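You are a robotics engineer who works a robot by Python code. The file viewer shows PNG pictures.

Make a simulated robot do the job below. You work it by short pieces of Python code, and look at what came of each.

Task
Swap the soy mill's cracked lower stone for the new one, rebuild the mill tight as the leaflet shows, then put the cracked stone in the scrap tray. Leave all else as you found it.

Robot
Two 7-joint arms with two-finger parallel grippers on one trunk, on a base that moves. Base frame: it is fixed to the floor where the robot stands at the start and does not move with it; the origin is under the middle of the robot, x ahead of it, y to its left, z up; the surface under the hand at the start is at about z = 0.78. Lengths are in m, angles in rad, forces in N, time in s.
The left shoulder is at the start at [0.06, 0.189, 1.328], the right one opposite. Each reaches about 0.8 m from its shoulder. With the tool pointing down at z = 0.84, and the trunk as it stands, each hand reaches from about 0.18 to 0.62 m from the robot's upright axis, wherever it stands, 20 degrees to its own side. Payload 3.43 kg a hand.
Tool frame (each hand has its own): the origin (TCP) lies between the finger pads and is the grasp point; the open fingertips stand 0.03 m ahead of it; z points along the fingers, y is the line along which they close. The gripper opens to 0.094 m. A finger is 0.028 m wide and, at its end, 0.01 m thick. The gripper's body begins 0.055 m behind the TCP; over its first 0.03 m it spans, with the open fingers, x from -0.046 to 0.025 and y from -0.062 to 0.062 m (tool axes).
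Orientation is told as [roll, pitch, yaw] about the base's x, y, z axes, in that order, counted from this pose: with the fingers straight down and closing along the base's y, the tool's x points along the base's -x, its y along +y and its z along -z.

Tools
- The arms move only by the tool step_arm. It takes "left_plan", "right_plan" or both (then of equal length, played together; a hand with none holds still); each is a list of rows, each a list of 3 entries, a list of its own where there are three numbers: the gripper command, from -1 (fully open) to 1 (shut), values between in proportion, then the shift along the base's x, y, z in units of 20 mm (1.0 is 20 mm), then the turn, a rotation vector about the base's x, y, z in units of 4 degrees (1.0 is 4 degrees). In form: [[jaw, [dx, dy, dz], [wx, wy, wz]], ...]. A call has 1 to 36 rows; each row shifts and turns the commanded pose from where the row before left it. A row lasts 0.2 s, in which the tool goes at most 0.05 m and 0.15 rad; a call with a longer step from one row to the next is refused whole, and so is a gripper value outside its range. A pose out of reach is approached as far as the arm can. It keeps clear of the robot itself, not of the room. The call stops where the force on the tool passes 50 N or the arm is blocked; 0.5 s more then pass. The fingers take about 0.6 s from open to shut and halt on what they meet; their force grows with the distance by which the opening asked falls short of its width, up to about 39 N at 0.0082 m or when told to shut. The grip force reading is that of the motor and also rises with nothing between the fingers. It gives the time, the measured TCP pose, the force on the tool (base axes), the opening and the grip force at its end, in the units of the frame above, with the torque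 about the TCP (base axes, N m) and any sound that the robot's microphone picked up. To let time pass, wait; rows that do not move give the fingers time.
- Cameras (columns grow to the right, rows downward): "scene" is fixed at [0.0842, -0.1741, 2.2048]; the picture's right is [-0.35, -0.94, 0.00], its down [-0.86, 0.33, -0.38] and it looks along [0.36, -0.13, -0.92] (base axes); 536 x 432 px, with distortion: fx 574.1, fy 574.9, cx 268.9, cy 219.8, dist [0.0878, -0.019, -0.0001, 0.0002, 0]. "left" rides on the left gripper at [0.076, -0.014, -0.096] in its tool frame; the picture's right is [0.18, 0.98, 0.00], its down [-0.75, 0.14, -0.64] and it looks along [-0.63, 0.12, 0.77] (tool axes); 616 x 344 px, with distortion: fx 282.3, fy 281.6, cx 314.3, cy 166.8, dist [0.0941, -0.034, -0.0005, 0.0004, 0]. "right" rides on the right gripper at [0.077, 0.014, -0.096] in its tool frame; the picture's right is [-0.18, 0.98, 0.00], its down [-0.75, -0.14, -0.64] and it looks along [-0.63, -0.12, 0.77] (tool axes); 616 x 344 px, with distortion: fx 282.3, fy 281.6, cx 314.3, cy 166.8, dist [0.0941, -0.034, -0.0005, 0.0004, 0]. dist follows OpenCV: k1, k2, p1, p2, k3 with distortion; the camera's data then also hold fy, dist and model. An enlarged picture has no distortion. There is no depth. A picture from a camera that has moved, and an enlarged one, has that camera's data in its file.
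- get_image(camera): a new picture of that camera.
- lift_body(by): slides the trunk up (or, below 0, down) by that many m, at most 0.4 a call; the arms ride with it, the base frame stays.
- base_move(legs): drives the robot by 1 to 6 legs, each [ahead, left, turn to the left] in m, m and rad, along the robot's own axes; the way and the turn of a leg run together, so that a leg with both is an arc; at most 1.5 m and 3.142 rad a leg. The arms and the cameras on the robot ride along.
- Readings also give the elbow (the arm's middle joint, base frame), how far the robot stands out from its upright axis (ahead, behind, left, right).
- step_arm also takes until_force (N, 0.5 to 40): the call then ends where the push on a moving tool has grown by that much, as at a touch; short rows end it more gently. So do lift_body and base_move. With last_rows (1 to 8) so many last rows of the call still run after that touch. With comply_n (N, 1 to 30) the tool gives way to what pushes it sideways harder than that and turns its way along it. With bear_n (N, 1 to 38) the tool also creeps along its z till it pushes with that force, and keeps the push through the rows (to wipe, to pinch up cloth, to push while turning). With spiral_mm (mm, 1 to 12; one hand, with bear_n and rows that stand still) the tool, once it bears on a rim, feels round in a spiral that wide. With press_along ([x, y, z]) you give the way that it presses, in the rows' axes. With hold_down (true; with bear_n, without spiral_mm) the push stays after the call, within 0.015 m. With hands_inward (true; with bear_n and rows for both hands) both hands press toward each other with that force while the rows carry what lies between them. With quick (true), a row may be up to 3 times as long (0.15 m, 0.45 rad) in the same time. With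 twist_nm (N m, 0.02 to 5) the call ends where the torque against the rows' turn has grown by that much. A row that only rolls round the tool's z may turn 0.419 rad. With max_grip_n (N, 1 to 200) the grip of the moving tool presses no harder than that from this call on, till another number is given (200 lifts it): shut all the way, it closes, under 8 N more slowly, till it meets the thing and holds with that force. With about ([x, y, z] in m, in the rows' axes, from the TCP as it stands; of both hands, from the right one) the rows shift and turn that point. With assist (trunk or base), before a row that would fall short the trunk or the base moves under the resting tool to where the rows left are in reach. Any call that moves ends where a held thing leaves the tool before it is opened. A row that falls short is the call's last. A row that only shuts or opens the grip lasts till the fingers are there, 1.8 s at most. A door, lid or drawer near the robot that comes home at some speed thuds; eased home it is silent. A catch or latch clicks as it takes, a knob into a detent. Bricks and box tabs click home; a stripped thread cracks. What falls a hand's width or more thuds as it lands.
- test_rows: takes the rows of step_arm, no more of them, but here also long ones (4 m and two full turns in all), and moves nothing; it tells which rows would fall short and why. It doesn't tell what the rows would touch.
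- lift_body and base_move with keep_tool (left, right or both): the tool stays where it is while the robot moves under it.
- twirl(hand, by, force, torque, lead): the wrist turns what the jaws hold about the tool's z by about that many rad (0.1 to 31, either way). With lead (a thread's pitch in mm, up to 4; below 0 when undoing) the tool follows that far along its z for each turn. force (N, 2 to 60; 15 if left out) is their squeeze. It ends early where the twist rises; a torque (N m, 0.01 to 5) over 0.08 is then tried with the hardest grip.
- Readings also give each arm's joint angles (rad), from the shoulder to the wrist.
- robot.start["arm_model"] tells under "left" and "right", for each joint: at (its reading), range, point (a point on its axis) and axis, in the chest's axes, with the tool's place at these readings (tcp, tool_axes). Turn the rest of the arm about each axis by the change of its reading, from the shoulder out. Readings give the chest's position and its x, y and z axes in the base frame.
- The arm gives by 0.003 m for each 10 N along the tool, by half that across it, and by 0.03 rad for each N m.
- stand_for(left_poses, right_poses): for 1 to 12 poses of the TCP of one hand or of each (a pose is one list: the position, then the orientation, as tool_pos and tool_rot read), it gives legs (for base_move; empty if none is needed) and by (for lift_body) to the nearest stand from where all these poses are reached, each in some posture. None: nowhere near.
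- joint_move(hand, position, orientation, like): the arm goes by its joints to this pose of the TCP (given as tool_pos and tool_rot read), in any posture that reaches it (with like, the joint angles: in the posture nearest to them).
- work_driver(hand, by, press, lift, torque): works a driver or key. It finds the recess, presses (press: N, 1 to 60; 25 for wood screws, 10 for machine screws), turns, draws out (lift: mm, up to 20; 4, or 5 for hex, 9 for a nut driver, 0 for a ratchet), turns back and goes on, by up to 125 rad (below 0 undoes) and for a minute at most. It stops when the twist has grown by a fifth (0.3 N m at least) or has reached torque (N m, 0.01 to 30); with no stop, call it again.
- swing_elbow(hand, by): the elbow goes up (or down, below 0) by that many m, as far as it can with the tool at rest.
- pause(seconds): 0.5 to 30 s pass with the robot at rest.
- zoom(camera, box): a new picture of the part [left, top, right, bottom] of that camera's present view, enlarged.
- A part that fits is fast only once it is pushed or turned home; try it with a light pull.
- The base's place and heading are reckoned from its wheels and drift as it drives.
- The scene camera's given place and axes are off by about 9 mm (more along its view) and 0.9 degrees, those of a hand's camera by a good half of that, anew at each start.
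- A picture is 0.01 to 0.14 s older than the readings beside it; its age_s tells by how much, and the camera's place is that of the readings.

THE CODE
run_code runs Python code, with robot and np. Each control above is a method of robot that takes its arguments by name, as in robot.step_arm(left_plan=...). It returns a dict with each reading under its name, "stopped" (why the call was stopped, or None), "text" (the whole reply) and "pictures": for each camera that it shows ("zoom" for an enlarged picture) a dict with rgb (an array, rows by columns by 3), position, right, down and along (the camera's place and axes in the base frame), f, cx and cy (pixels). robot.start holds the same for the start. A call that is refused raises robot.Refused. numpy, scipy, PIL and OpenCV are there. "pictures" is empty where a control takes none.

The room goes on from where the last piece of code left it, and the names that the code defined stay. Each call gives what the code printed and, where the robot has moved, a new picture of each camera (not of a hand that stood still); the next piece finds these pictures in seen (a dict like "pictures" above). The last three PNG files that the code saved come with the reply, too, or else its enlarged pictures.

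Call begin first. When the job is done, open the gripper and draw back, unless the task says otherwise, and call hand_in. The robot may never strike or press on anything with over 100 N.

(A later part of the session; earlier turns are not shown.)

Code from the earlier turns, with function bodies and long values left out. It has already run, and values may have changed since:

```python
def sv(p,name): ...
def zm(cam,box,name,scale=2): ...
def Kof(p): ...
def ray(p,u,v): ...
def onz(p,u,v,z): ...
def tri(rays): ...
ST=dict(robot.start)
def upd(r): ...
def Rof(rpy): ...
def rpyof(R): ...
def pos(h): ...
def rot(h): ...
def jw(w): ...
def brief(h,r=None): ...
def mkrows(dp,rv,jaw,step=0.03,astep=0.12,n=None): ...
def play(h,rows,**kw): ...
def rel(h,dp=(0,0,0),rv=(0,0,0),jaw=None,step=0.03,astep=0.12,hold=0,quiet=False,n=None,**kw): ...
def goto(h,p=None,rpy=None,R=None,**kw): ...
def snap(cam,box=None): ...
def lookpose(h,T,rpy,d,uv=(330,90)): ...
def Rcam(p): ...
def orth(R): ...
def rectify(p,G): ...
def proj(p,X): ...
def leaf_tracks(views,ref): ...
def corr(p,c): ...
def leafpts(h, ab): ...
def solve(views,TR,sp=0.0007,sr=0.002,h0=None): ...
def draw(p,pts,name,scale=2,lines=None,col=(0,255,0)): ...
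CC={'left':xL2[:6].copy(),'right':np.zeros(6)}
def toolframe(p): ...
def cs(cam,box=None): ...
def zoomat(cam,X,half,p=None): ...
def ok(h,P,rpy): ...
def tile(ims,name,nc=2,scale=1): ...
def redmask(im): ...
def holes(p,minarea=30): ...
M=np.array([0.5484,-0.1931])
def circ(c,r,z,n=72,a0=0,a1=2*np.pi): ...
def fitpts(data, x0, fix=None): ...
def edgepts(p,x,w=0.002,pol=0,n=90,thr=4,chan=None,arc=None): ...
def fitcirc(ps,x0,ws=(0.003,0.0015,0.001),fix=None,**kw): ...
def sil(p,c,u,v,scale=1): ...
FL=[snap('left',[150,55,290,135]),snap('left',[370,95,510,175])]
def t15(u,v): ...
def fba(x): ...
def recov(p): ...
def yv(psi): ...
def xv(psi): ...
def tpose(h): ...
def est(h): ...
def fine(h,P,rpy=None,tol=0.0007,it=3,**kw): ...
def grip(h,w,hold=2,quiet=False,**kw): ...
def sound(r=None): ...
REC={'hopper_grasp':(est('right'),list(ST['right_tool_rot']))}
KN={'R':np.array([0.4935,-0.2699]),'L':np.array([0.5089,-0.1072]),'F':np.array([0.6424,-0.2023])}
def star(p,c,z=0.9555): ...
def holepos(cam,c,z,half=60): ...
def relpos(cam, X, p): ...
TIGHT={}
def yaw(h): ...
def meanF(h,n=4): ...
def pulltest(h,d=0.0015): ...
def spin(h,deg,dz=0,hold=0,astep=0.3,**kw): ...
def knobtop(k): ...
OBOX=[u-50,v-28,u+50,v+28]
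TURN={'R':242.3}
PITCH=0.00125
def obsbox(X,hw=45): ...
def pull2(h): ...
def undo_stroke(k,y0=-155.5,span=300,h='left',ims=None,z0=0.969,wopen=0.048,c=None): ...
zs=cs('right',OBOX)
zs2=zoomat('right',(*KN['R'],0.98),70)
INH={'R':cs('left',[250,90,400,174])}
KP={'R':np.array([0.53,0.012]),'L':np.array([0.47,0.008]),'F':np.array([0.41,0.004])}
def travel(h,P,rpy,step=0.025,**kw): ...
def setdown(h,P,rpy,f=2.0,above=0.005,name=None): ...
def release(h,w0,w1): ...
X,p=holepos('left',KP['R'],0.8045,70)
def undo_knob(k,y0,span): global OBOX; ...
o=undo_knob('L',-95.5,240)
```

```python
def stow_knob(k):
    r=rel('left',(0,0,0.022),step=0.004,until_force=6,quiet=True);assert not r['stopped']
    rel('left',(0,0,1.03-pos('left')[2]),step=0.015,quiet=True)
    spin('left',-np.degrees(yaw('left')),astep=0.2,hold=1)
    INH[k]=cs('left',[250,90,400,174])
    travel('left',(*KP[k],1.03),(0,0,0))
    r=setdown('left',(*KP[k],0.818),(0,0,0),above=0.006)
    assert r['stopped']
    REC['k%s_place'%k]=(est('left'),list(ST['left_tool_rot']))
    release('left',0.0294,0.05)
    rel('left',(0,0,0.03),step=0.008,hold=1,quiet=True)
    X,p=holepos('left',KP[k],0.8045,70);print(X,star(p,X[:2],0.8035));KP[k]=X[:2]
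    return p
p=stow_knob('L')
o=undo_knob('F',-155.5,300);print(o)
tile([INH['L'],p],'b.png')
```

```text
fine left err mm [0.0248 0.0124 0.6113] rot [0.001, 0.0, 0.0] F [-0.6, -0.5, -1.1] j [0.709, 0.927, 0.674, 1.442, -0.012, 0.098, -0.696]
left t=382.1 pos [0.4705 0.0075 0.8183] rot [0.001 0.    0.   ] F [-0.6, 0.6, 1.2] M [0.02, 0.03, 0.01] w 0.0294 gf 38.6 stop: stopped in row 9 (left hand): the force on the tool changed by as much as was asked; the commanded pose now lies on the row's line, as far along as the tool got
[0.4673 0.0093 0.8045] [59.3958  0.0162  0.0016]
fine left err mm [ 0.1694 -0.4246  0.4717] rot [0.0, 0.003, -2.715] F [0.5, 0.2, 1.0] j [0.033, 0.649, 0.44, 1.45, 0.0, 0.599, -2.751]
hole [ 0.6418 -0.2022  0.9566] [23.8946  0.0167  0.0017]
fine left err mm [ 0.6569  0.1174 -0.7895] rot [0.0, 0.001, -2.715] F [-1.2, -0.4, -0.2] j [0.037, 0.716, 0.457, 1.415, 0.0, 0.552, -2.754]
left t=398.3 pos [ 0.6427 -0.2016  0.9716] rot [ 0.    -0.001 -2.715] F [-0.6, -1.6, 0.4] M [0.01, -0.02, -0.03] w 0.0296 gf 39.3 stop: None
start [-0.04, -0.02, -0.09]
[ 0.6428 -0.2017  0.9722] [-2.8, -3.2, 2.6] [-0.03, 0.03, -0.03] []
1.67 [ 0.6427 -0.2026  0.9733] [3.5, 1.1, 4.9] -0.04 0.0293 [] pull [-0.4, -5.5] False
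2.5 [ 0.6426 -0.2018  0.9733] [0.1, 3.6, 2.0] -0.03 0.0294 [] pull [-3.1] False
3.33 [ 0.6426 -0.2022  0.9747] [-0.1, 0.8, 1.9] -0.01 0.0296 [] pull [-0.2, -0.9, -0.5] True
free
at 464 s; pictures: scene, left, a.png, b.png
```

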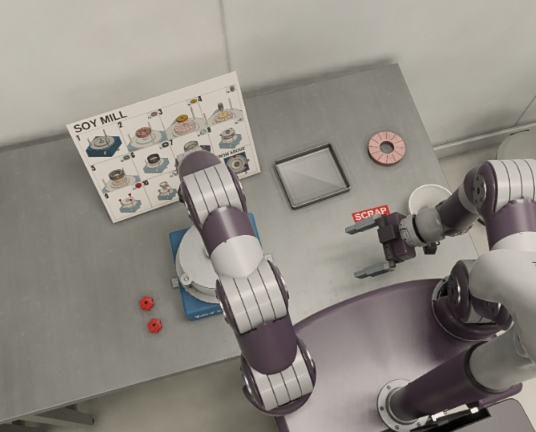

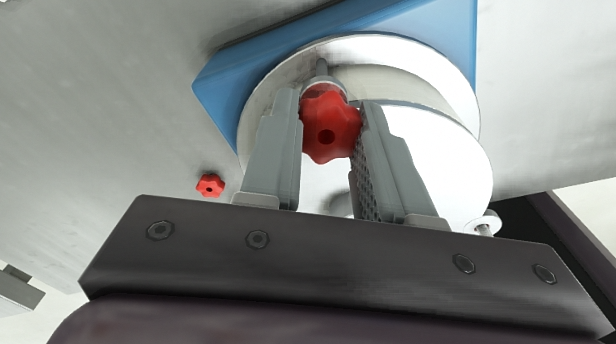

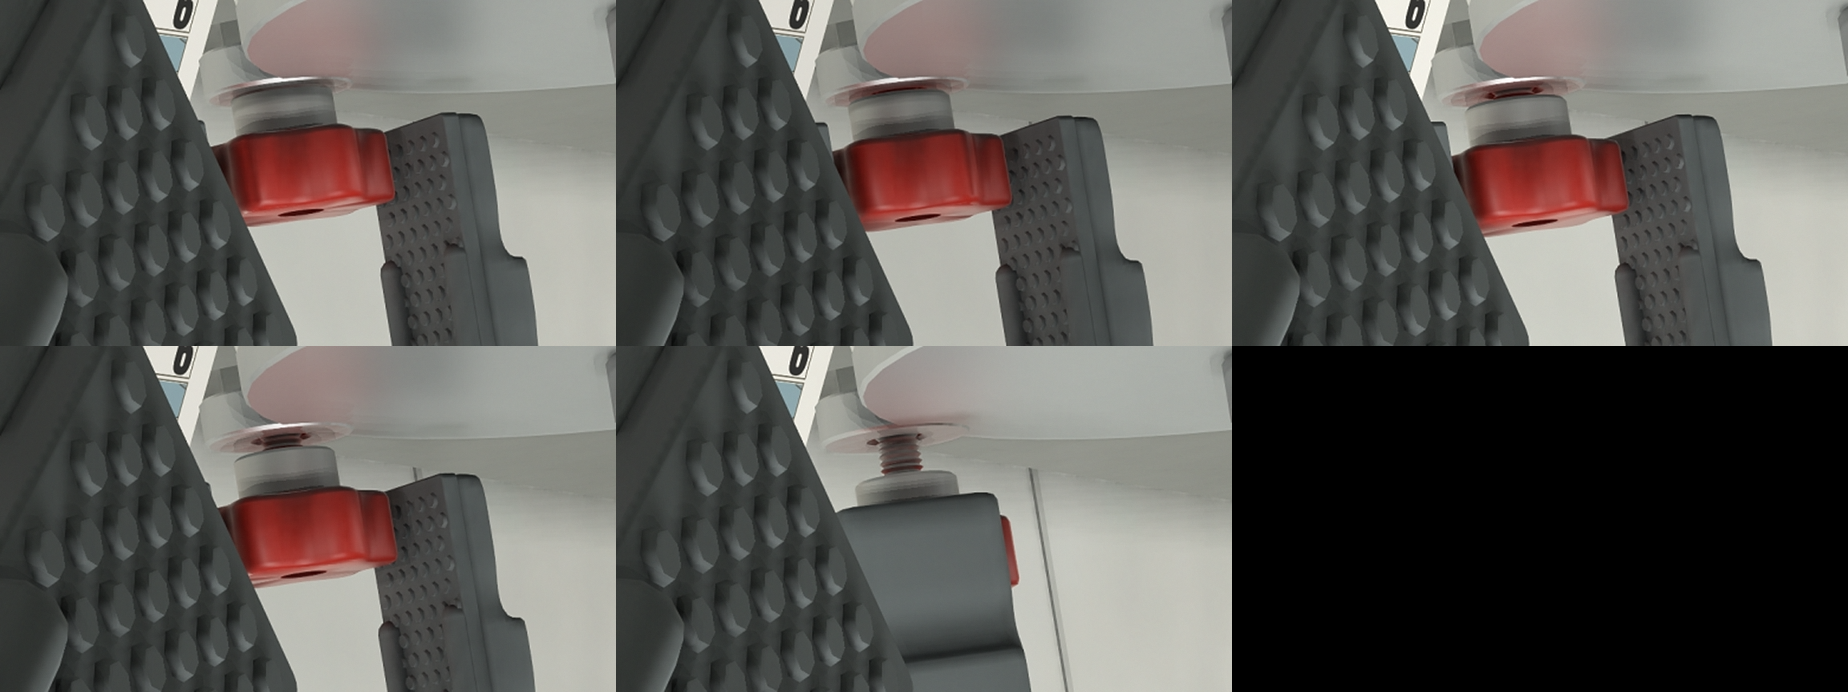

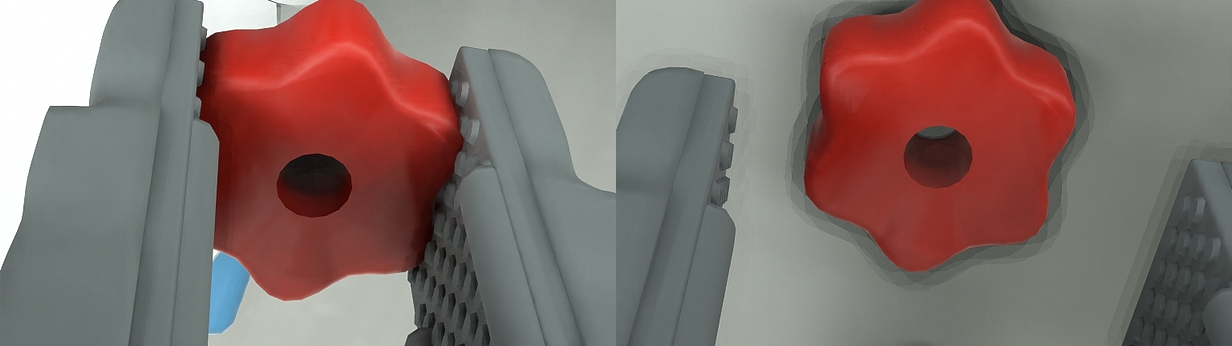

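```python
p=stow_knob('F')
rel('left',(0,0,1.05-pos('left')[2]),quiet=True)
travel('left',(M[0]-0.02,M[1],1.08),(0,0,0),jaw=jw(0.075),hold=1)
p=cs('left');LIDV=[p]
ims=[zoomat('left',(*KN[k],0.935),52,p) for k in 'RLF']+[zoomat('left',(*M,0.94),60,p)]
tile(ims,'a.png',2)
```

```text
fine left err mm [-0.7663  0.0393 -0.5085] rot [-0.001, 0.005, -0.002] F [0.2, 0.4, -0.3] j [0.827, 0.82, 0.862, 1.473, 0.152, -0.014, -0.983]
left t=479.6 pos [0.4101 0.0039 0.8181] rot [-0.001  0.003 -0.002] F [0.6, -1.1, -0.2] M [0.01, -0.01, -0.01] w 0.0296 gf 39.4 stop: stopped in row 9 (left hand): the force on the tool changed by as much as was asked; the commanded pose now lies on the row's line, as far along as the tool got
[0.408  0.0031 0.8045] [59.6481  0.0164  0.0016]
at 487 s; pictures: scene, left, a.png
```

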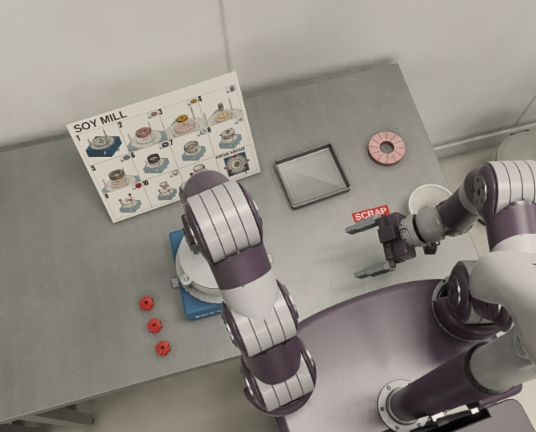

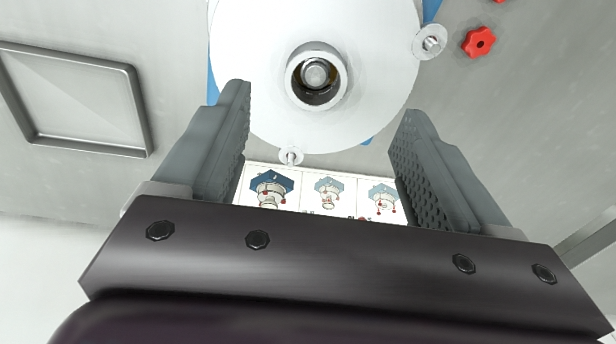

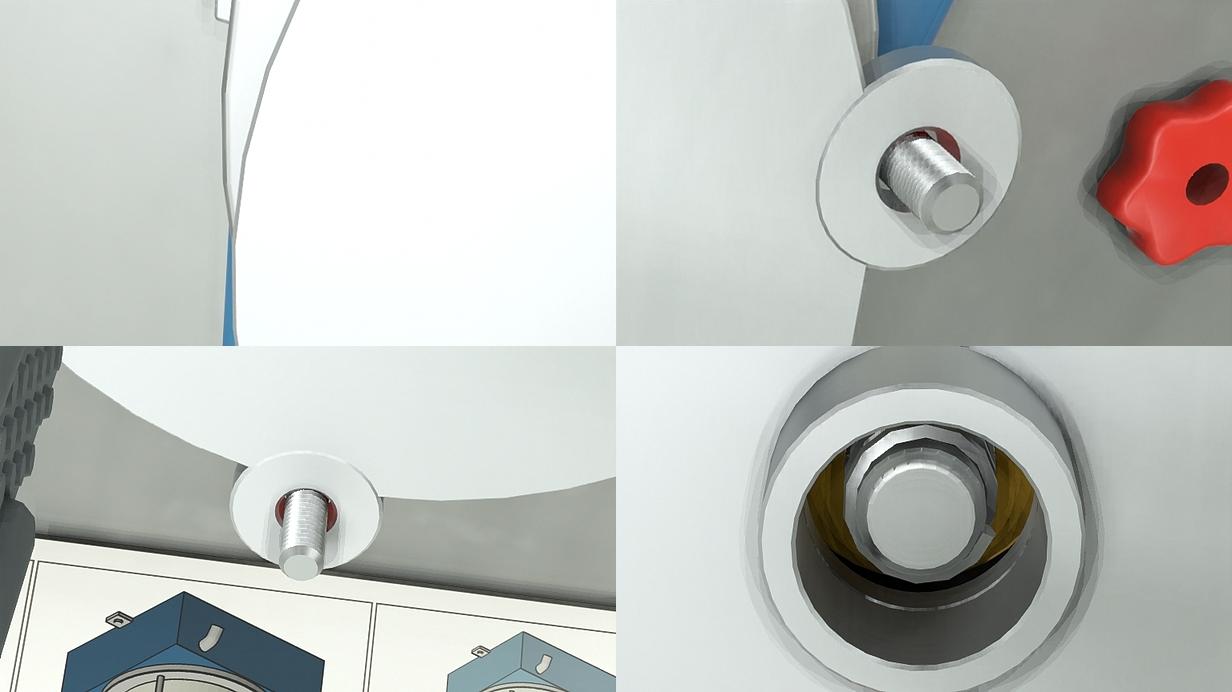

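```python
travel('left',(*M,1.0),(0,0,0),jaw=jw(0.07))
fine('left',(*M,0.99),(0,0,0))
rel('left',(0,0,-0.023),step=0.008,until_force=4,quiet=True)
fine('left',(*M,0.967),(0,0,0))
grip('left',0.056,hold=1,quiet=True)
grip('left',None,hold=4)
REC['lid_grasp']=(est('left'),list(ST['left_tool_rot']))
LID0=cs('left');LID0o=zoomat('right',(*M,0.94),85)
r=rel('left',(0,0,0.008),step=0.002,until_force=20,hold=3)
tile([LID0,cs('left'),LID0o,zoomat('right',(*M,0.94),85)],'a.png',2)
```

```text
fine left err mm [ 0.3616 -0.5308  0.002 ] rot [-0.001, -0.001, 0.001] F [0.0, 0.3, -0.6] j [0.073, 0.635, 0.202, 2.032, 0.0, 0.271, -0.077]
fine left err mm [ 0.1662  0.5812 -0.5426] rot [-0.001, -0.003, -0.001] F [0.1, -0.4, -1.1] j [0.077, 0.691, 0.229, 2.002, 0.0, 0.216, -0.079]
left t=493.8 pos [ 0.5483 -0.1925  0.9662] rot [-0.002  0.001  0.006] F [0.1, -1.2, -0.7] M [0.31, 0.04, 0.08] w 0.0511 gf 39.0 stop: None
left t=495.4 pos [ 0.5488 -0.1918  0.9733] rot [0.    0.    0.008] F [0.1, -1.8, -5.5] M [-0.04, 0.0, 0.09] w 0.0511 gf 38.9 stop: None
at 495 s; pictures: scene, left, a.png
```

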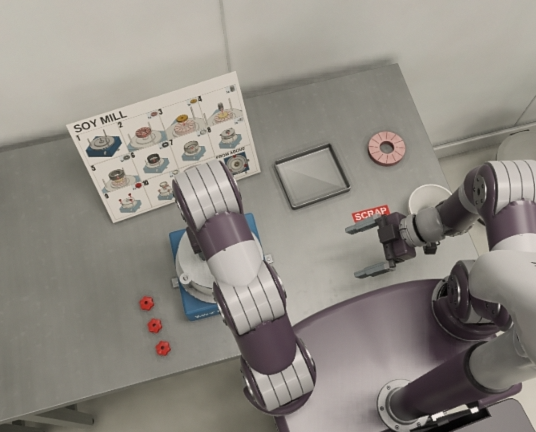

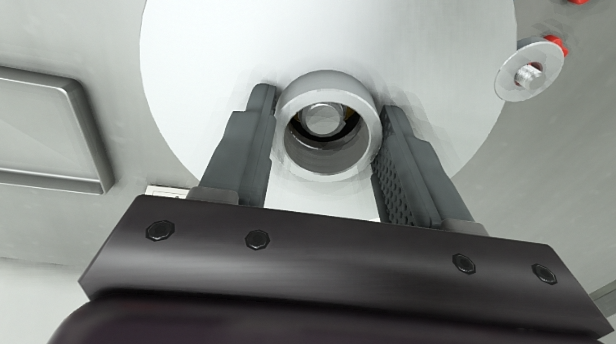

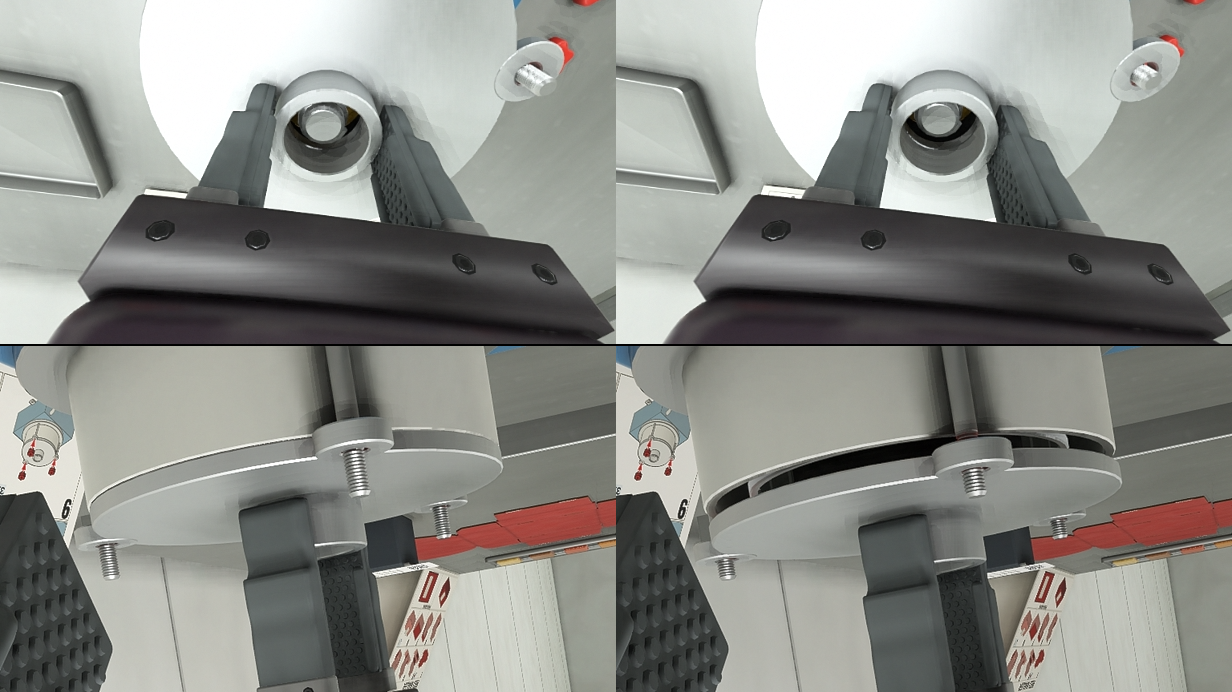

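```python
r=rel('left',(0,0,0.024),step=0.003,until_force=6,hold=2)
if not r['stopped']:
    rel('left',(0,0,0.04),step=0.01,hold=2)
LID1=cs('left');z=zoomat('right',(*M,0.965),90);draw(z,[],'a.png');LID1o=z
```

```text
left t=497.6 pos [ 0.5497 -0.1925  0.9996] rot [0.002 0.003 0.006] F [0.4, 0.7, -5.2] M [-0.03, 0.02, -0.02] w 0.0511 gf 38.6 stop: None
left t=499.0 pos [ 0.549  -0.1921  1.0399] rot [0.002 0.003 0.006] F [-1.5, 0.0, -6.9] M [-0.01, 0.01, 0.01] w 0.0511 gf 39.2 stop: None
at 499 s; pictures: scene, left, a.png
```

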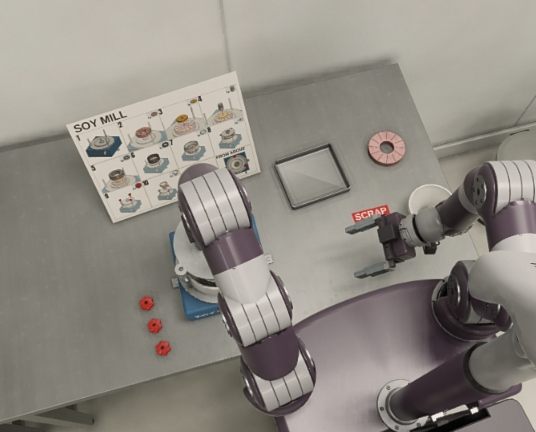

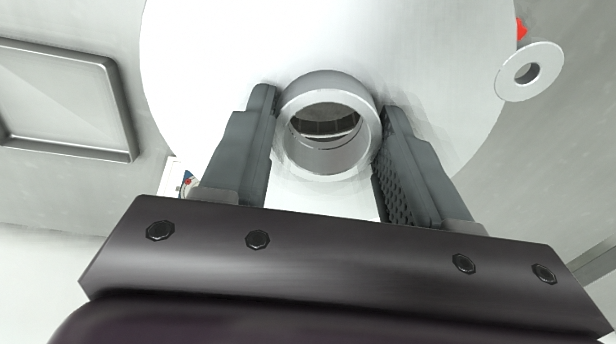

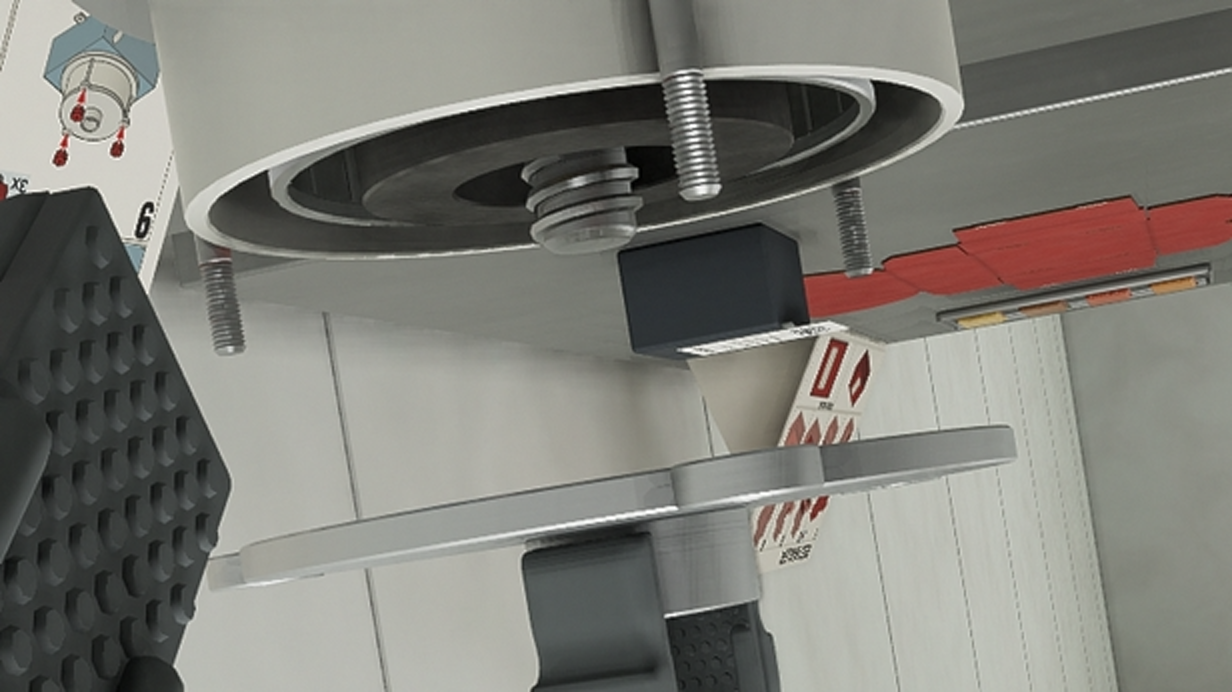

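```python
LP=np.array([0.465,0.168])
travel('left',(0.5,-0.05,1.03),(0,0,0),step=0.02)
travel('left',(*LP,1.0),(0,0,0),step=0.02)
r=setdown('left',(*LP,0.8225),(0,0,0),f=6)
print(meanF('left'))
```

```text
fine left err mm [ 0.5655  1.124  -0.3877] rot [0.002, 0.001, 0.005] F [0.5, -0.3, -4.9] j [0.979, 1.307, 0.152, 1.232, -0.007, 0.447, -0.97]
left t=510.9 pos [0.4655 0.1686 0.8201] rot [0.001 0.001 0.005] F [0.9, 0.0, -3.8] M [-0.09, 0.05, 0.05] w 0.0511 gf 38.8 stop: stopped in row 10 (left hand): the force on the tool changed by as much as was asked; the commanded pose now lies on the row's line, as far along as the tool got
(array([ 0.3, -0.1, -4. ]), array([-0.06,  0.02,  0.  ]))
at 512 s; pictures: scene, left
```

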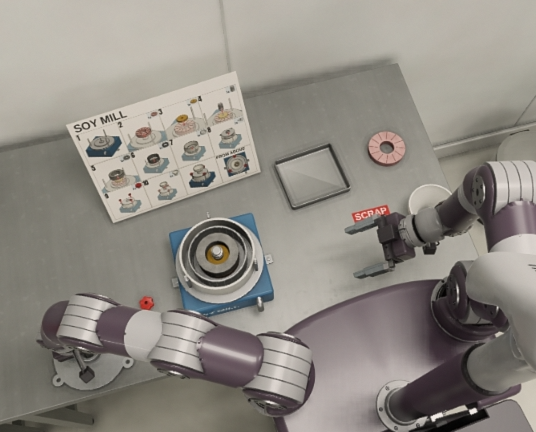

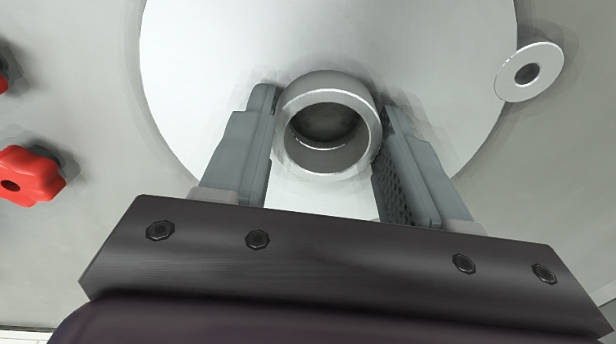

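```python
rel('left',(0,0,-0.001),hold=3)
REC['lid_place']=(est('left'),list(ST['left_tool_rot']))
LID2=cs('left')
release('left',0.051,0.07)
LID3=cs('left')
rel('left',(0,0,0.04),step=0.01,quiet=True)
rel('left',(0,0,0.17),quiet=True,jaw=-1)
IV=[]
Tm=(*M,0.91)
for rpy,d in [((0,0,0),0.28),((0,0,-1.6),0.27),((0,0,-2.7),0.27),((0,0,-1.0),0.27),((0,0,1.5),0.27)]:
    P=lookpose('left',Tm,rpy,d,(325,85))
    if not ok('left',P,rpy): continue
    goto('left',P,rpy,hold=2,quiet=True)
    if rpy[2]==-1.0: continue
    IV.append(cs('left',[175,0,475,168]))
tile(IV,'a.png',2,1.5)
```

```text
left t=512.7 pos [0.4655 0.1681 0.8201] rot [0.001 0.003 0.005] F [-1.3, -1.8, 0.2] M [0.35, -0.08, 0.05] w 0.0511 gf 39.0 stop: None
at 536 s; pictures: scene, left, a.png
```

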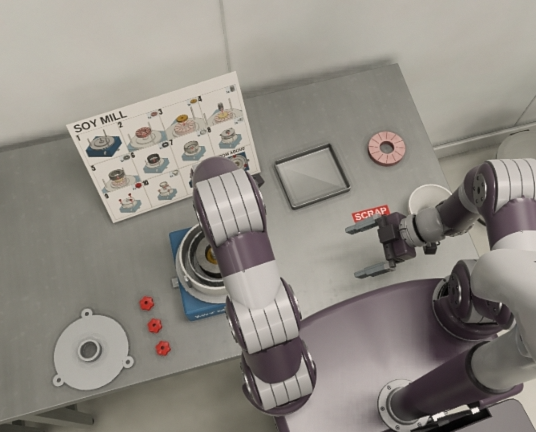

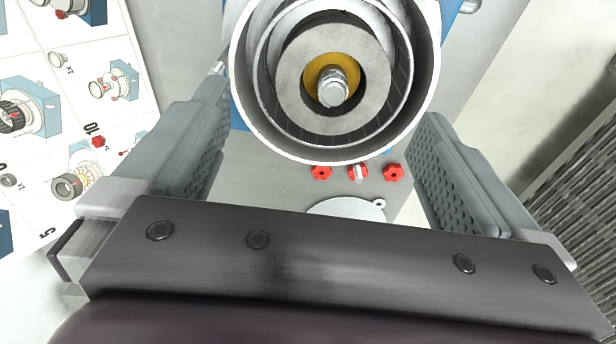

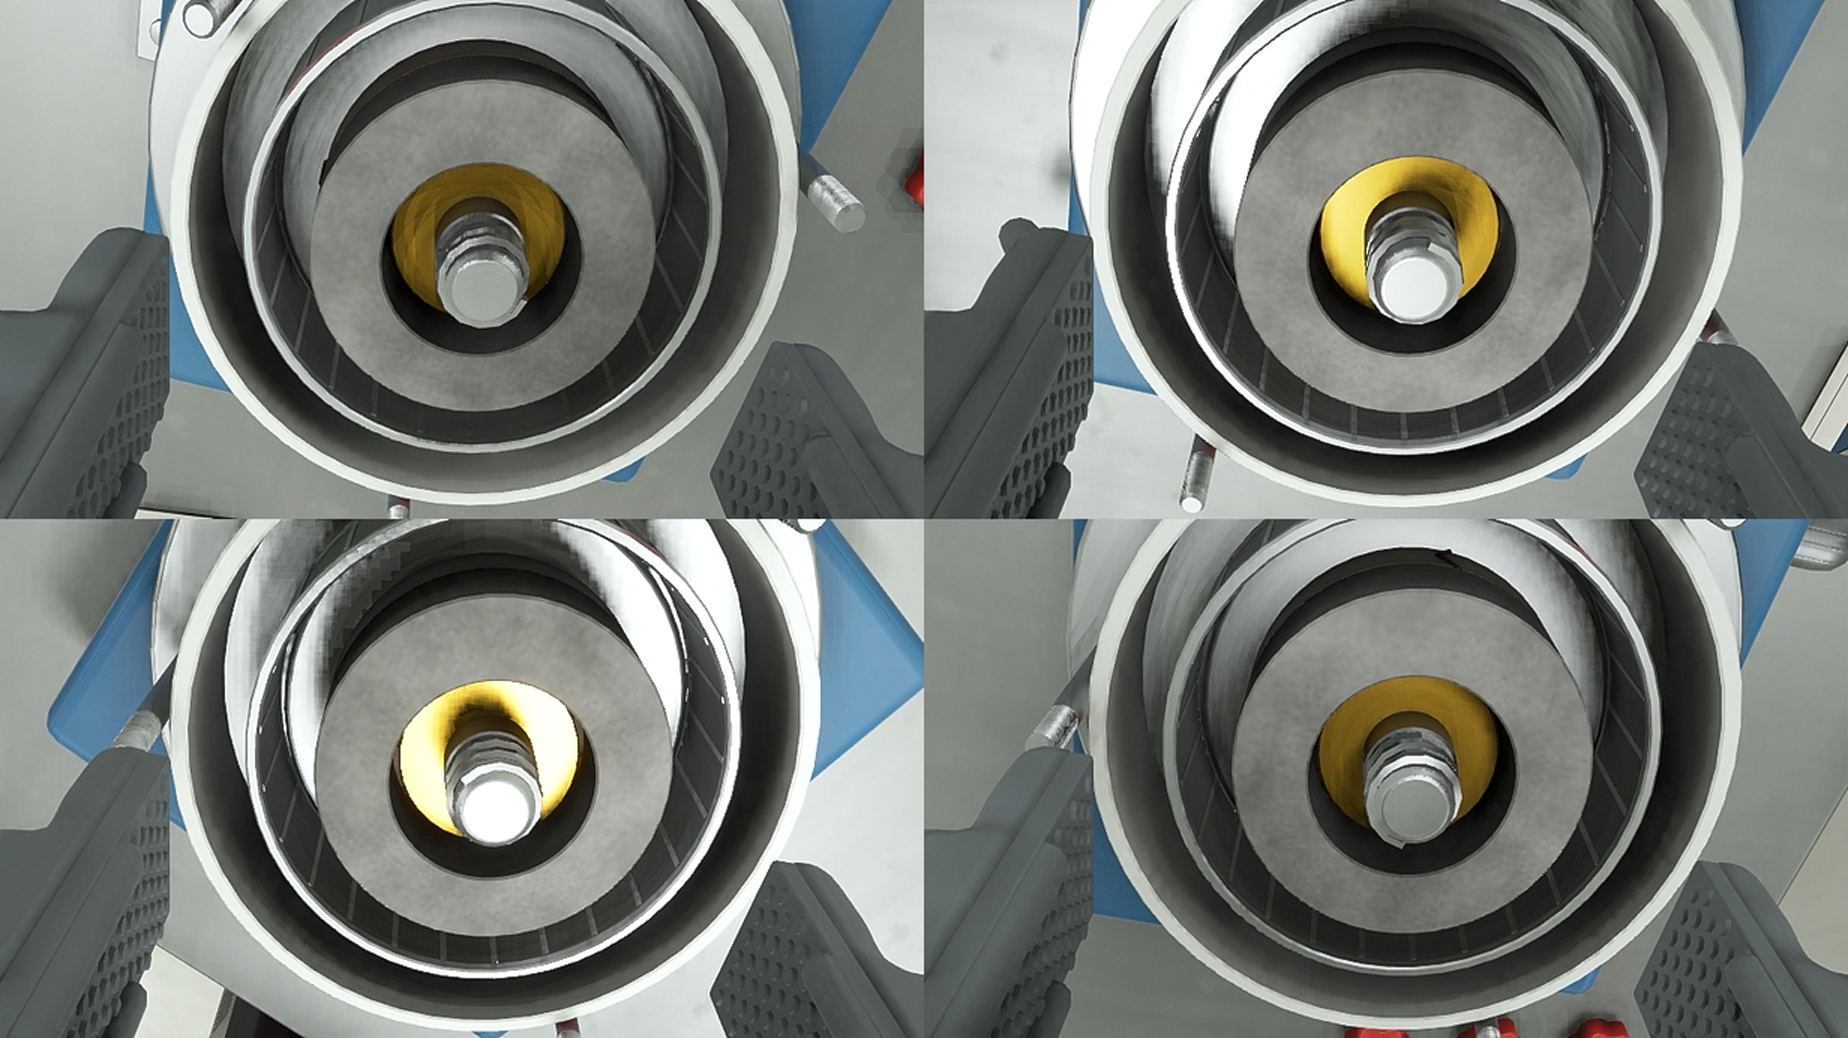

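```python
def T4(lst):
    o={}
    for u,v in lst:
        i=int(u>=924)+2*int(v>=519);o.setdefault(i,[]).append(t15(u%924,v%519))
    return o
def fit4(V,lst,x0,fix=None): return fitpts([(V[i],uv) for i,uv in T4(lst).items()],x0,fix)
def both(name,V,lst,x0,pol,**kw):
    x,e,n=fit4(V,lst,x0);y=fitcirc(V,x,pol=pol,ws=(0.001,0.0008),**kw);print(name,x,y);return y[0]
both('wall out',IV,[(169,215),(797,210),(480,504),(1091,200),(1742,200),(1410,506),(170,720),(820,730),(490,1030),(1091,720),(1742,720),(1410,1028)],[*M,0.089,0.924],0)
both('wall in',IV,[(189,215),(780,210),(480,492),(1110,200),(1724,200),(1410,494),(190,720),(802,730),(490,1017),(1110,720),(1724,720),(1410,1016)],[*M,0.085,0.924],1)
both('sieve out',IV,[(243,230),(722,225),(480,452),(1166,220),(1663,220),(1410,454),(247,740),(740,740),(490,977),(1163,740),(1661,740),(1410,974)],[*M,0.07,0.92],-1)
both('sieve in',IV,[(258,230),(707,225),(480,441),(1181,220),(1647,220),(1410,441),(262,740),(724,740),(490,964),(1178,740),(1646,740),(1410,961)],[*M,0.066,0.92],1)
both('ustone out',IV,[(311,255),(655,245),(490,79),(480,411),(1234,250),(1592,240),(1420,68),(1410,412),(314,775),(673,765),(500,592),(490,935),(1232,770),(1592,760),(1420,588),(1410,933)],[*M,0.05,0.915],-1)
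both('ustone in',IV,[(381,260),(583,255),(485,162),(480,354),(1309,258),(1517,252),(1415,155),(1410,353),(390,780),(597,775),(495,679),(490,877),(1307,778),(1517,772),(1415,674),(1410,874)],[*M,0.03,0.915],1)
print('washer',fit4(IV,[(393,235),(566,225),(1321,225),(1499,222),(400,755),(579,745),(1319,745),(1498,742),(420,295),(545,280),(1345,285),(1475,280),(425,810),(555,805)],[*M,0.027,0.895]))
print('nut top',fit4(IV,[(453,290),(513,290),(483,262),(483,318),(1382,285),(1446,285),(1414,255),(1414,315),(466,810),(529,810),(497,780),(497,840),(1381,805),(1445,805),(1413,776),(1413,835)],[*M,0.009,0.942]))
for n,uv in [('nut',(531,185)),('nut',(631,178)),('fl',(521,172)),('fl',(641,172)),('fl',(525,208)),('fl',(643,202)),('top',(533,235)),('top',(637,228))]: print(n,sil(LID1o,M,*uv,2))
for k,uv in [('R',(702,193)),('F',(231,350)),('L',(859,272))]: print(k,sil(LID1o,KN[k],*uv,2))
```

```text
wall out [ 0.5486 -0.1929  0.0888  0.9243] (array([ 0.5488, -0.1926,  0.0892,  0.9238]), 0.21, 225)
wall in [ 0.5487 -0.1927  0.084   0.9236] (array([ 0.5488, -0.1925,  0.0843,  0.9236]), 0.2, 235)
sieve out [ 0.549  -0.1931  0.0696  0.9196] (array([ 0.5488, -0.1927,  0.0693,  0.92  ]), 0.27, 264)
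sieve in [ 0.549  -0.193   0.0658  0.9178] (array([ 0.5491, -0.1929,  0.0665,  0.9179]), 0.21, 169)
ustone out [ 0.5487 -0.1929  0.0499  0.9242] (array([ 0.5487, -0.1928,  0.05  ,  0.9237]), 0.16, 306)
ustone in [ 0.5487 -0.1929  0.0293  0.9236] (array([ 0.5488, -0.1928,  0.0293,  0.9231]), 0.19, 303)
washer (array([ 0.5491, -0.1928,  0.0266,  0.9011]), 0.0003458576052316059, 14)
nut top (array([ 0.5489, -0.1932,  0.0084,  0.9397]), 0.0004274237452624565, 16)
nut [0.0128 0.926 ]
nut [0.0102 0.9279]
fl [0.0145 0.9228]
fl [0.0127 0.9269]
fl [0.015 0.931]
fl [0.012  0.9337]
top [0.0141 0.9374]
top [0.0097 0.9394]
R [0.0008 0.9497]
F [0.0012 0.9491]
L [0.0021 0.9493]
at 536 s; pictures: none, as the robot has not moved
```

```python
def intool(p,uv,x):
    q=corr(p,CC[p['cam']]);tp,tR=toolframe(p);o,d=ray(q,*uv);o=tR.T@(o-tp);d=tR.T@d;return o+d*(x-o[0])/d[0]
for n,uv in [('pad corner',(519,667)),('pad back',(471,655)),('tip back1',(440,647)),('tip back2',(400,648)),('back3',(375,662)),('back4',(320,735)),('step in',(272,815)),('step out',(163,820)),('further',(60,955))]:
    print(n,intool(FL[0],t15(uv[0],uv[1]-519),0.0135)*1000,intool(FL[0],t15(uv[0],uv[1]-519),0.011)*1000)
u=jw(0.0096)
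travel('left',(0.47,-0.185,1.02),(0,0,np.radians(-95.5)),jaw=u,hold=2)
brief('left')
z=zoomat('right',pos('left')+[0,0,-0.012],33);draw(z,[pos('left'),pos('left')+[0,0,-0.03]],'a.png')
```

```text
pad corner [ 13.5    -47.797   29.5617] [ 11.     -49.0148  34.9941]
pad back [ 13.5    -51.2967  30.1559] [ 11.     -52.6634  35.6137]
tip back1 [ 13.5    -53.5687  30.581 ] [ 11.     -55.0322  36.0568]
tip back2 [ 13.5    -56.0057  29.2858] [ 11.     -57.573   34.7065]
back3 [ 13.5    -56.9154  26.3812] [ 11.     -58.5214  31.6783]
back4 [ 13.5    -57.034   14.4561] [ 11.     -58.645   19.2455]
step in [ 13.5    -56.5098   3.4401] [ 11.     -58.0985   7.7606]
step out [ 13.5    -61.8557   0.8562] [ 11.     -63.672    5.0667]
further [ 13.5    -61.56   -14.2808] [ 11.     -63.3637 -10.7148]
    left hand would fall short: row 12, 13, 14, 15, 16, 17, 18, 19, 20, 21 (row 12: joint 7 at its end (1 is at the shoulder); short by 0.005 m and 0.157 rad; another posture of the arm reaches the last pose; with assist the robot looks for a place from which the 
Traceback (most recent call last):
  File "code44", line 6, in <module>
    travel('left',(0.47,-0.185,1.02),(0,0,np.radians(-95.5)),jaw=u,hold=2)
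    ~~~~~~^^^^^^^^^^^^^^^^^^^^^^^^^^^^^^^^^^^^^^^^^^^^^^^^^^^^^^^^^^^^^^^^
  File "code34", line 9, in travel
    assert ok(h,P,rpy),'not reachable'
           ~~^^^^^^^^^
AssertionError: not reachable
at 536 s; pictures: scene
```

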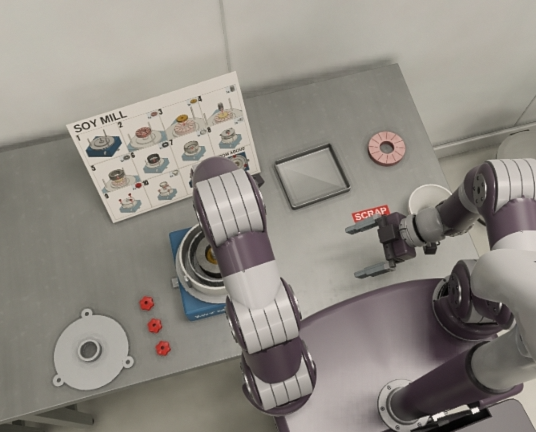

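```python
M=np.array([0.5486,-0.1930])
pw=np.radians(-95.5)
Gw=np.array([*(M-0.0862*yv(pw)),0.930])
travel('left',(0.48,-0.19,1.04),(0,0,0),jaw=jw(0.02))
travel('left',(Gw[0],Gw[1],1.0),(0,0,pw),jaw=jw(0.0100),hold=2)
fine('left',Gw+[0,0,0.029],(0,0,pw))
brief('left')
def relcirc(h,box,x0,pol,**kw):
    p=cs(h,box);x,e,n=fitcirc([p],x0,pol=pol,fix={2:x0[2],3:x0[3]},ws=(0.002,0.001),**kw)
    tp,tR=toolframe(p['raw']);d=tR.T@(np.array([x[0],x[1],x[3]])-tp)
    print('centre',x[:2],'in tool mm',d*1000,e,n);return d,p,x
d,p,x=relcirc('left',[230,0,616,216],[*M,0.05,0.9236],-1)
z=cs('left',[270,75,380,137])
tp,tR=toolframe(z['raw'])
fp=[[tp+tR@np.array([a,s_*b,0.03]) for a,b in [(-0.0135,0.005),(0.0135,0.005),(0.0135,0.015),(-0.0135,0.015),(-0.0135,0.005)]] for s_ in (1,-1)]
fp2=[[[q[0],q[1],0.922] for q in f] for f in fp]
draw(z,[],'a.png',2,fp2+[circ(M,0.0892,0.9238,200),circ(M,0.0843,0.9238,200),circ(M,0.0695,0.92,200)])
sv(zoomat('right',Gw+[0,0,0.0],40),'b.png')
```

```text
fine left err mm [ 0.2464  0.8034 -0.191 ] rot [-0.003, 0.001, -1.663] F [0.6, 0.1, -0.2] j [0.131, 0.412, 0.639, 2.072, -0.009, 0.021, -1.785]
left t=544.2 pos [ 0.4638 -0.1839  0.9596] rot [-0.003  0.001 -1.663] F [0.6, 0.1, -0.2] M [0.0, 0.0, 0.0] w 0.0096 gf 0.0 stop: None
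centre [ 0.5485 -0.1931] in tool mm [-1.3696 86.7153 34.4276] 0.23 84
at 544 s; pictures: scene, left, a.png, b.png
```

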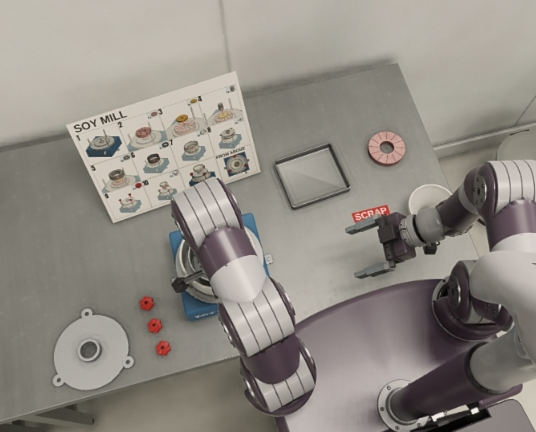

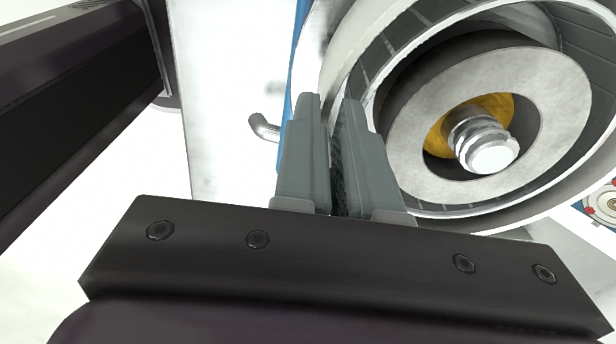

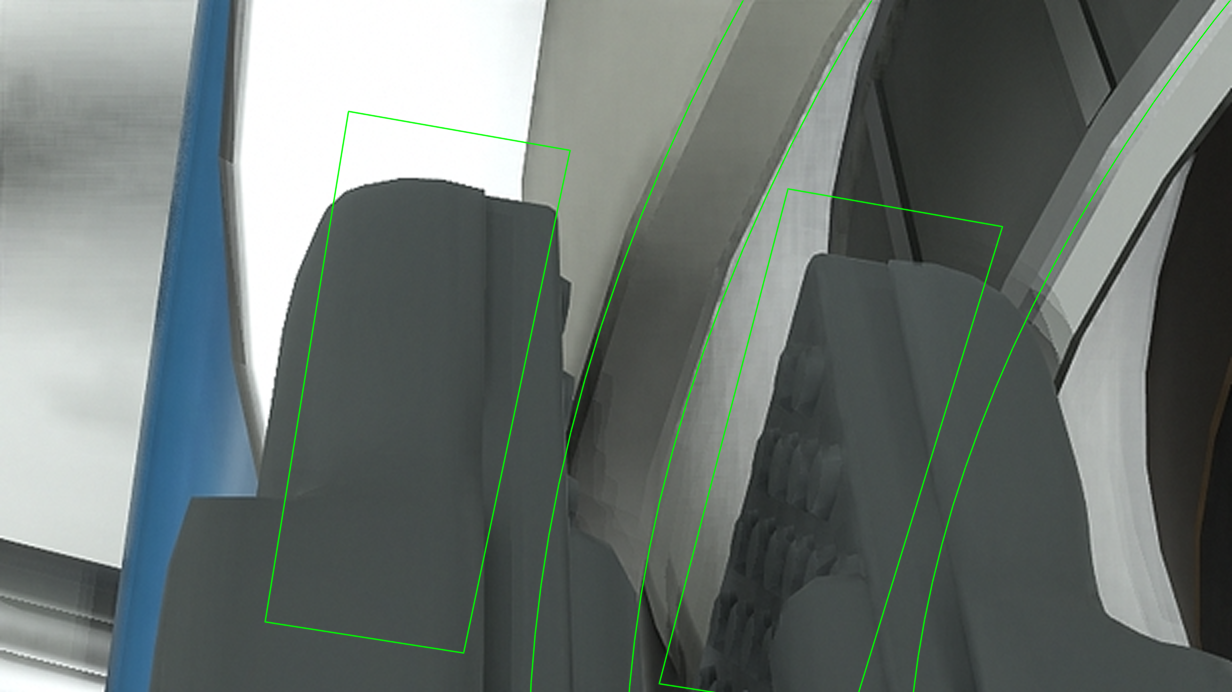

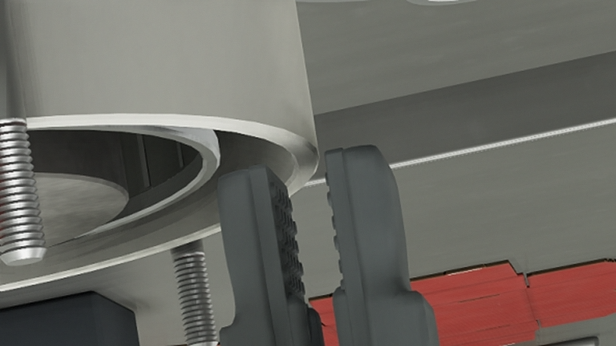

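```python
def trel(h,d,**kw): return rel(h,rot(h)@np.array(d,float),**kw)
trel('left',(-0.0008,0.0004,0),quiet=True)
r=rel('left',(0,0,-0.029),step=0.003,until_force=3,hold=2)
if not r['stopped']:
    d,p,x=relcirc('left',[230,0,616,216],[*M,0.05,0.9236],-1)
    grip('left',None,hold=4)
    REC['wall_grasp']=(est('left'),list(ST['left_tool_rot']))
    W0=cs('left');W0o=zoomat('right',(*M,0.90),90)
    r=rel('left',(0,0,0.008),step=0.002,until_force=12,hold=3)
    tile([W0,cs('left'),W0o,zoomat('right',(*M,0.90),90)],'a.png',2,1.4)
```

```text
left t=547.2 pos [ 0.4641 -0.1854  0.9302] rot [-0.003  0.001 -1.663] F [0.3, -0.3, 0.0] M [-0.02, 0.04, -0.04] w 0.0096 gf 0.1 stop: None
centre [ 0.5505 -0.1927] in tool mm [-0.6458 86.6468  6.026 ] 0.12 28
left t=548.6 pos [ 0.4641 -0.1853  0.9289] rot [-0.004  0.    -1.662] F [-0.1, 0.1, 0.6] M [0.01, 0.06, -0.02] w 0.0069 gf 38.6 stop: None
left t=550.2 pos [ 0.4635 -0.185   0.9374] rot [-0.005 -0.003 -1.662] F [-0.3, 0.0, -0.9] M [0.0, 0.11, 0.03] w 0.007 gf 38.7 stop: None
at 550 s; pictures: scene, left, a.png
```

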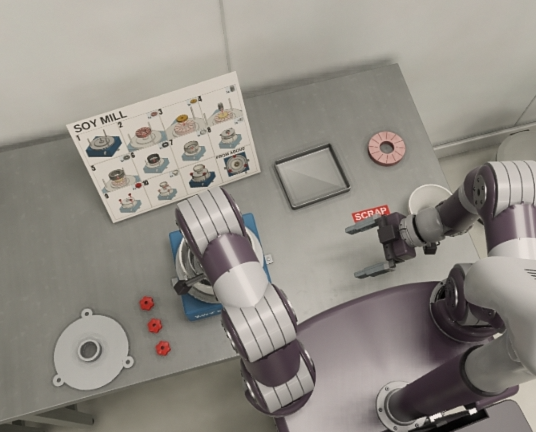

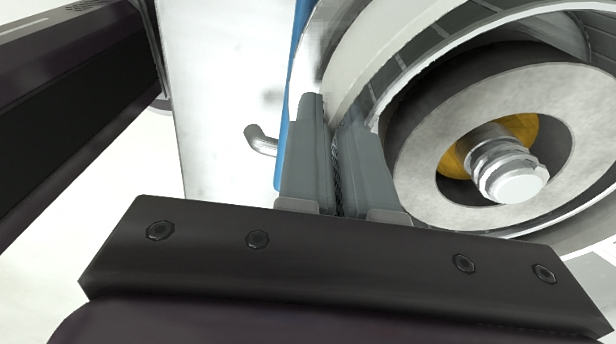

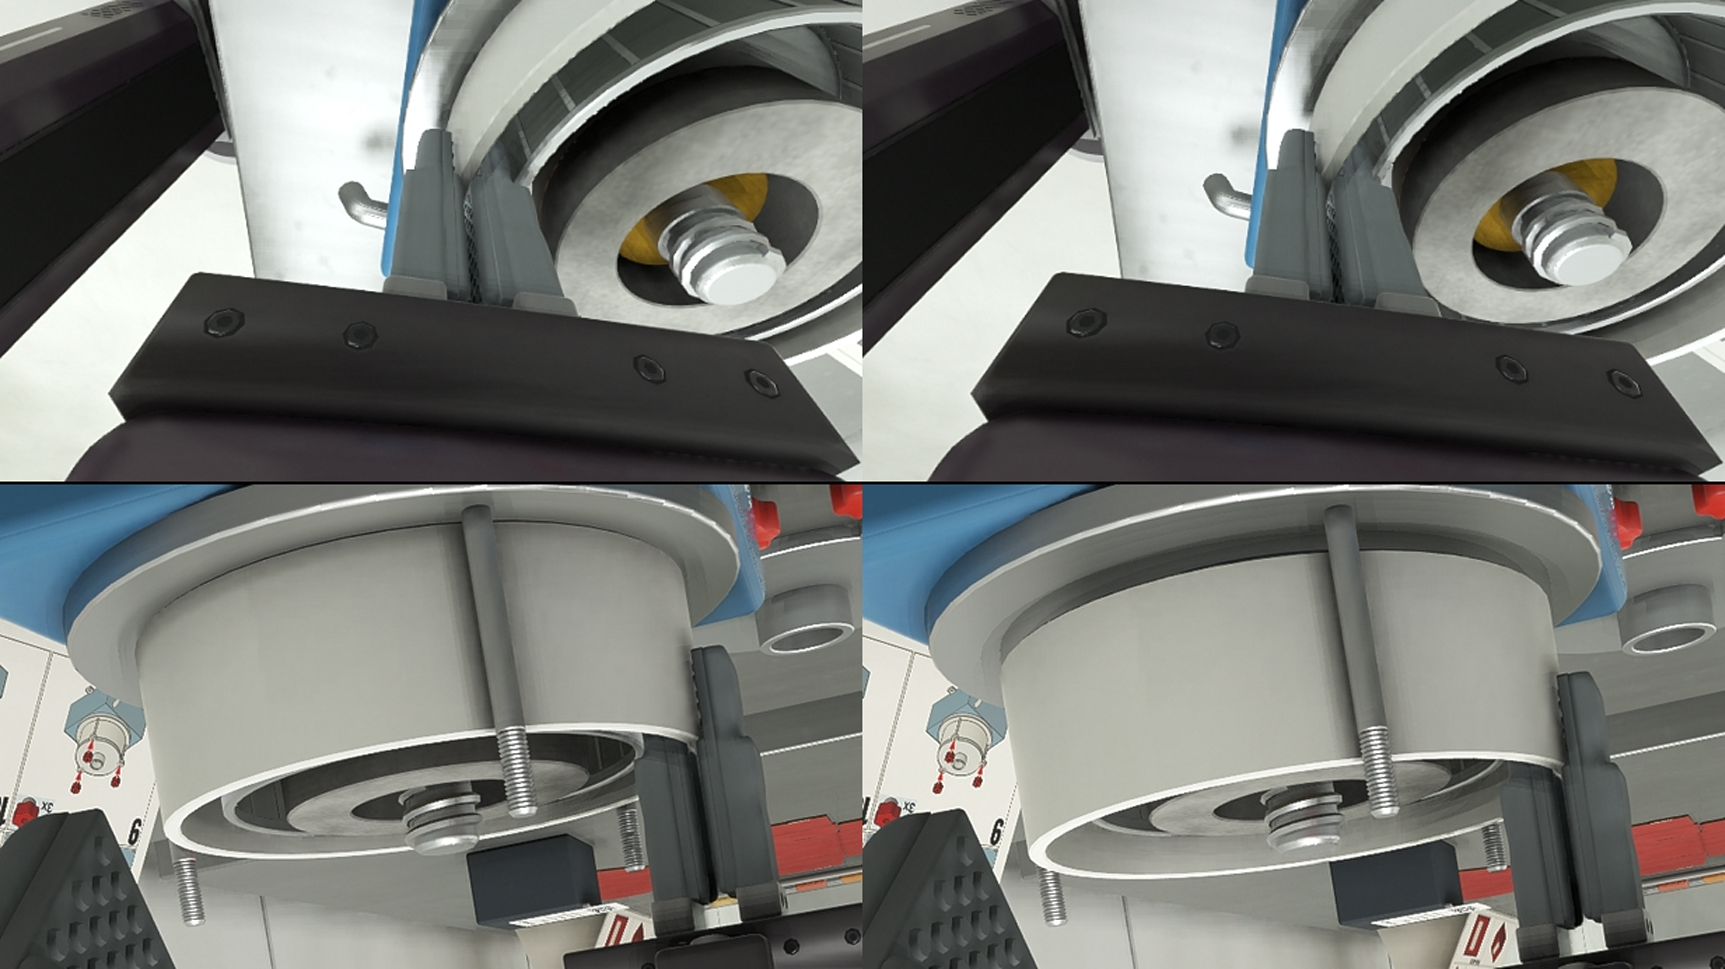

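```python
r=rel('left',(0,0,0.085),step=0.004,until_force=5,hold=1)
assert not r['stopped']
rel('left',(0,0,0.02),step=0.01,hold=1)
W1=cs('left');W1o=zoomat('right',(*M,0.95),110)
WP=np.array([0.668,0.105]);pw2=np.radians(-65.5)
Pw=np.array([*(WP-0.0862*yv(pw2)),0.78+0.0665])
print(Pw,ok('left',(Pw[0],Pw[1],1.0),(0,0,pw2)))
tile([W1,W1o],'a.png',2,1.4)
```

```text
left t=555.0 pos [ 0.4633 -0.1849  1.0228] rot [-0.005 -0.001 -1.663] F [0.5, -0.6, -1.7] M [0.0, 0.09, -0.02] w 0.007 gf 39.3 stop: None
left t=556.0 pos [ 0.4637 -0.184   1.0425] rot [-0.008 -0.001 -1.662] F [-0.2, -0.3, -0.8] M [0.0, 0.14, 0.03] w 0.007 gf 39.5 stop: None
[0.5896 0.0693 0.8465] True
at 556 s; pictures: scene, left, a.png
```

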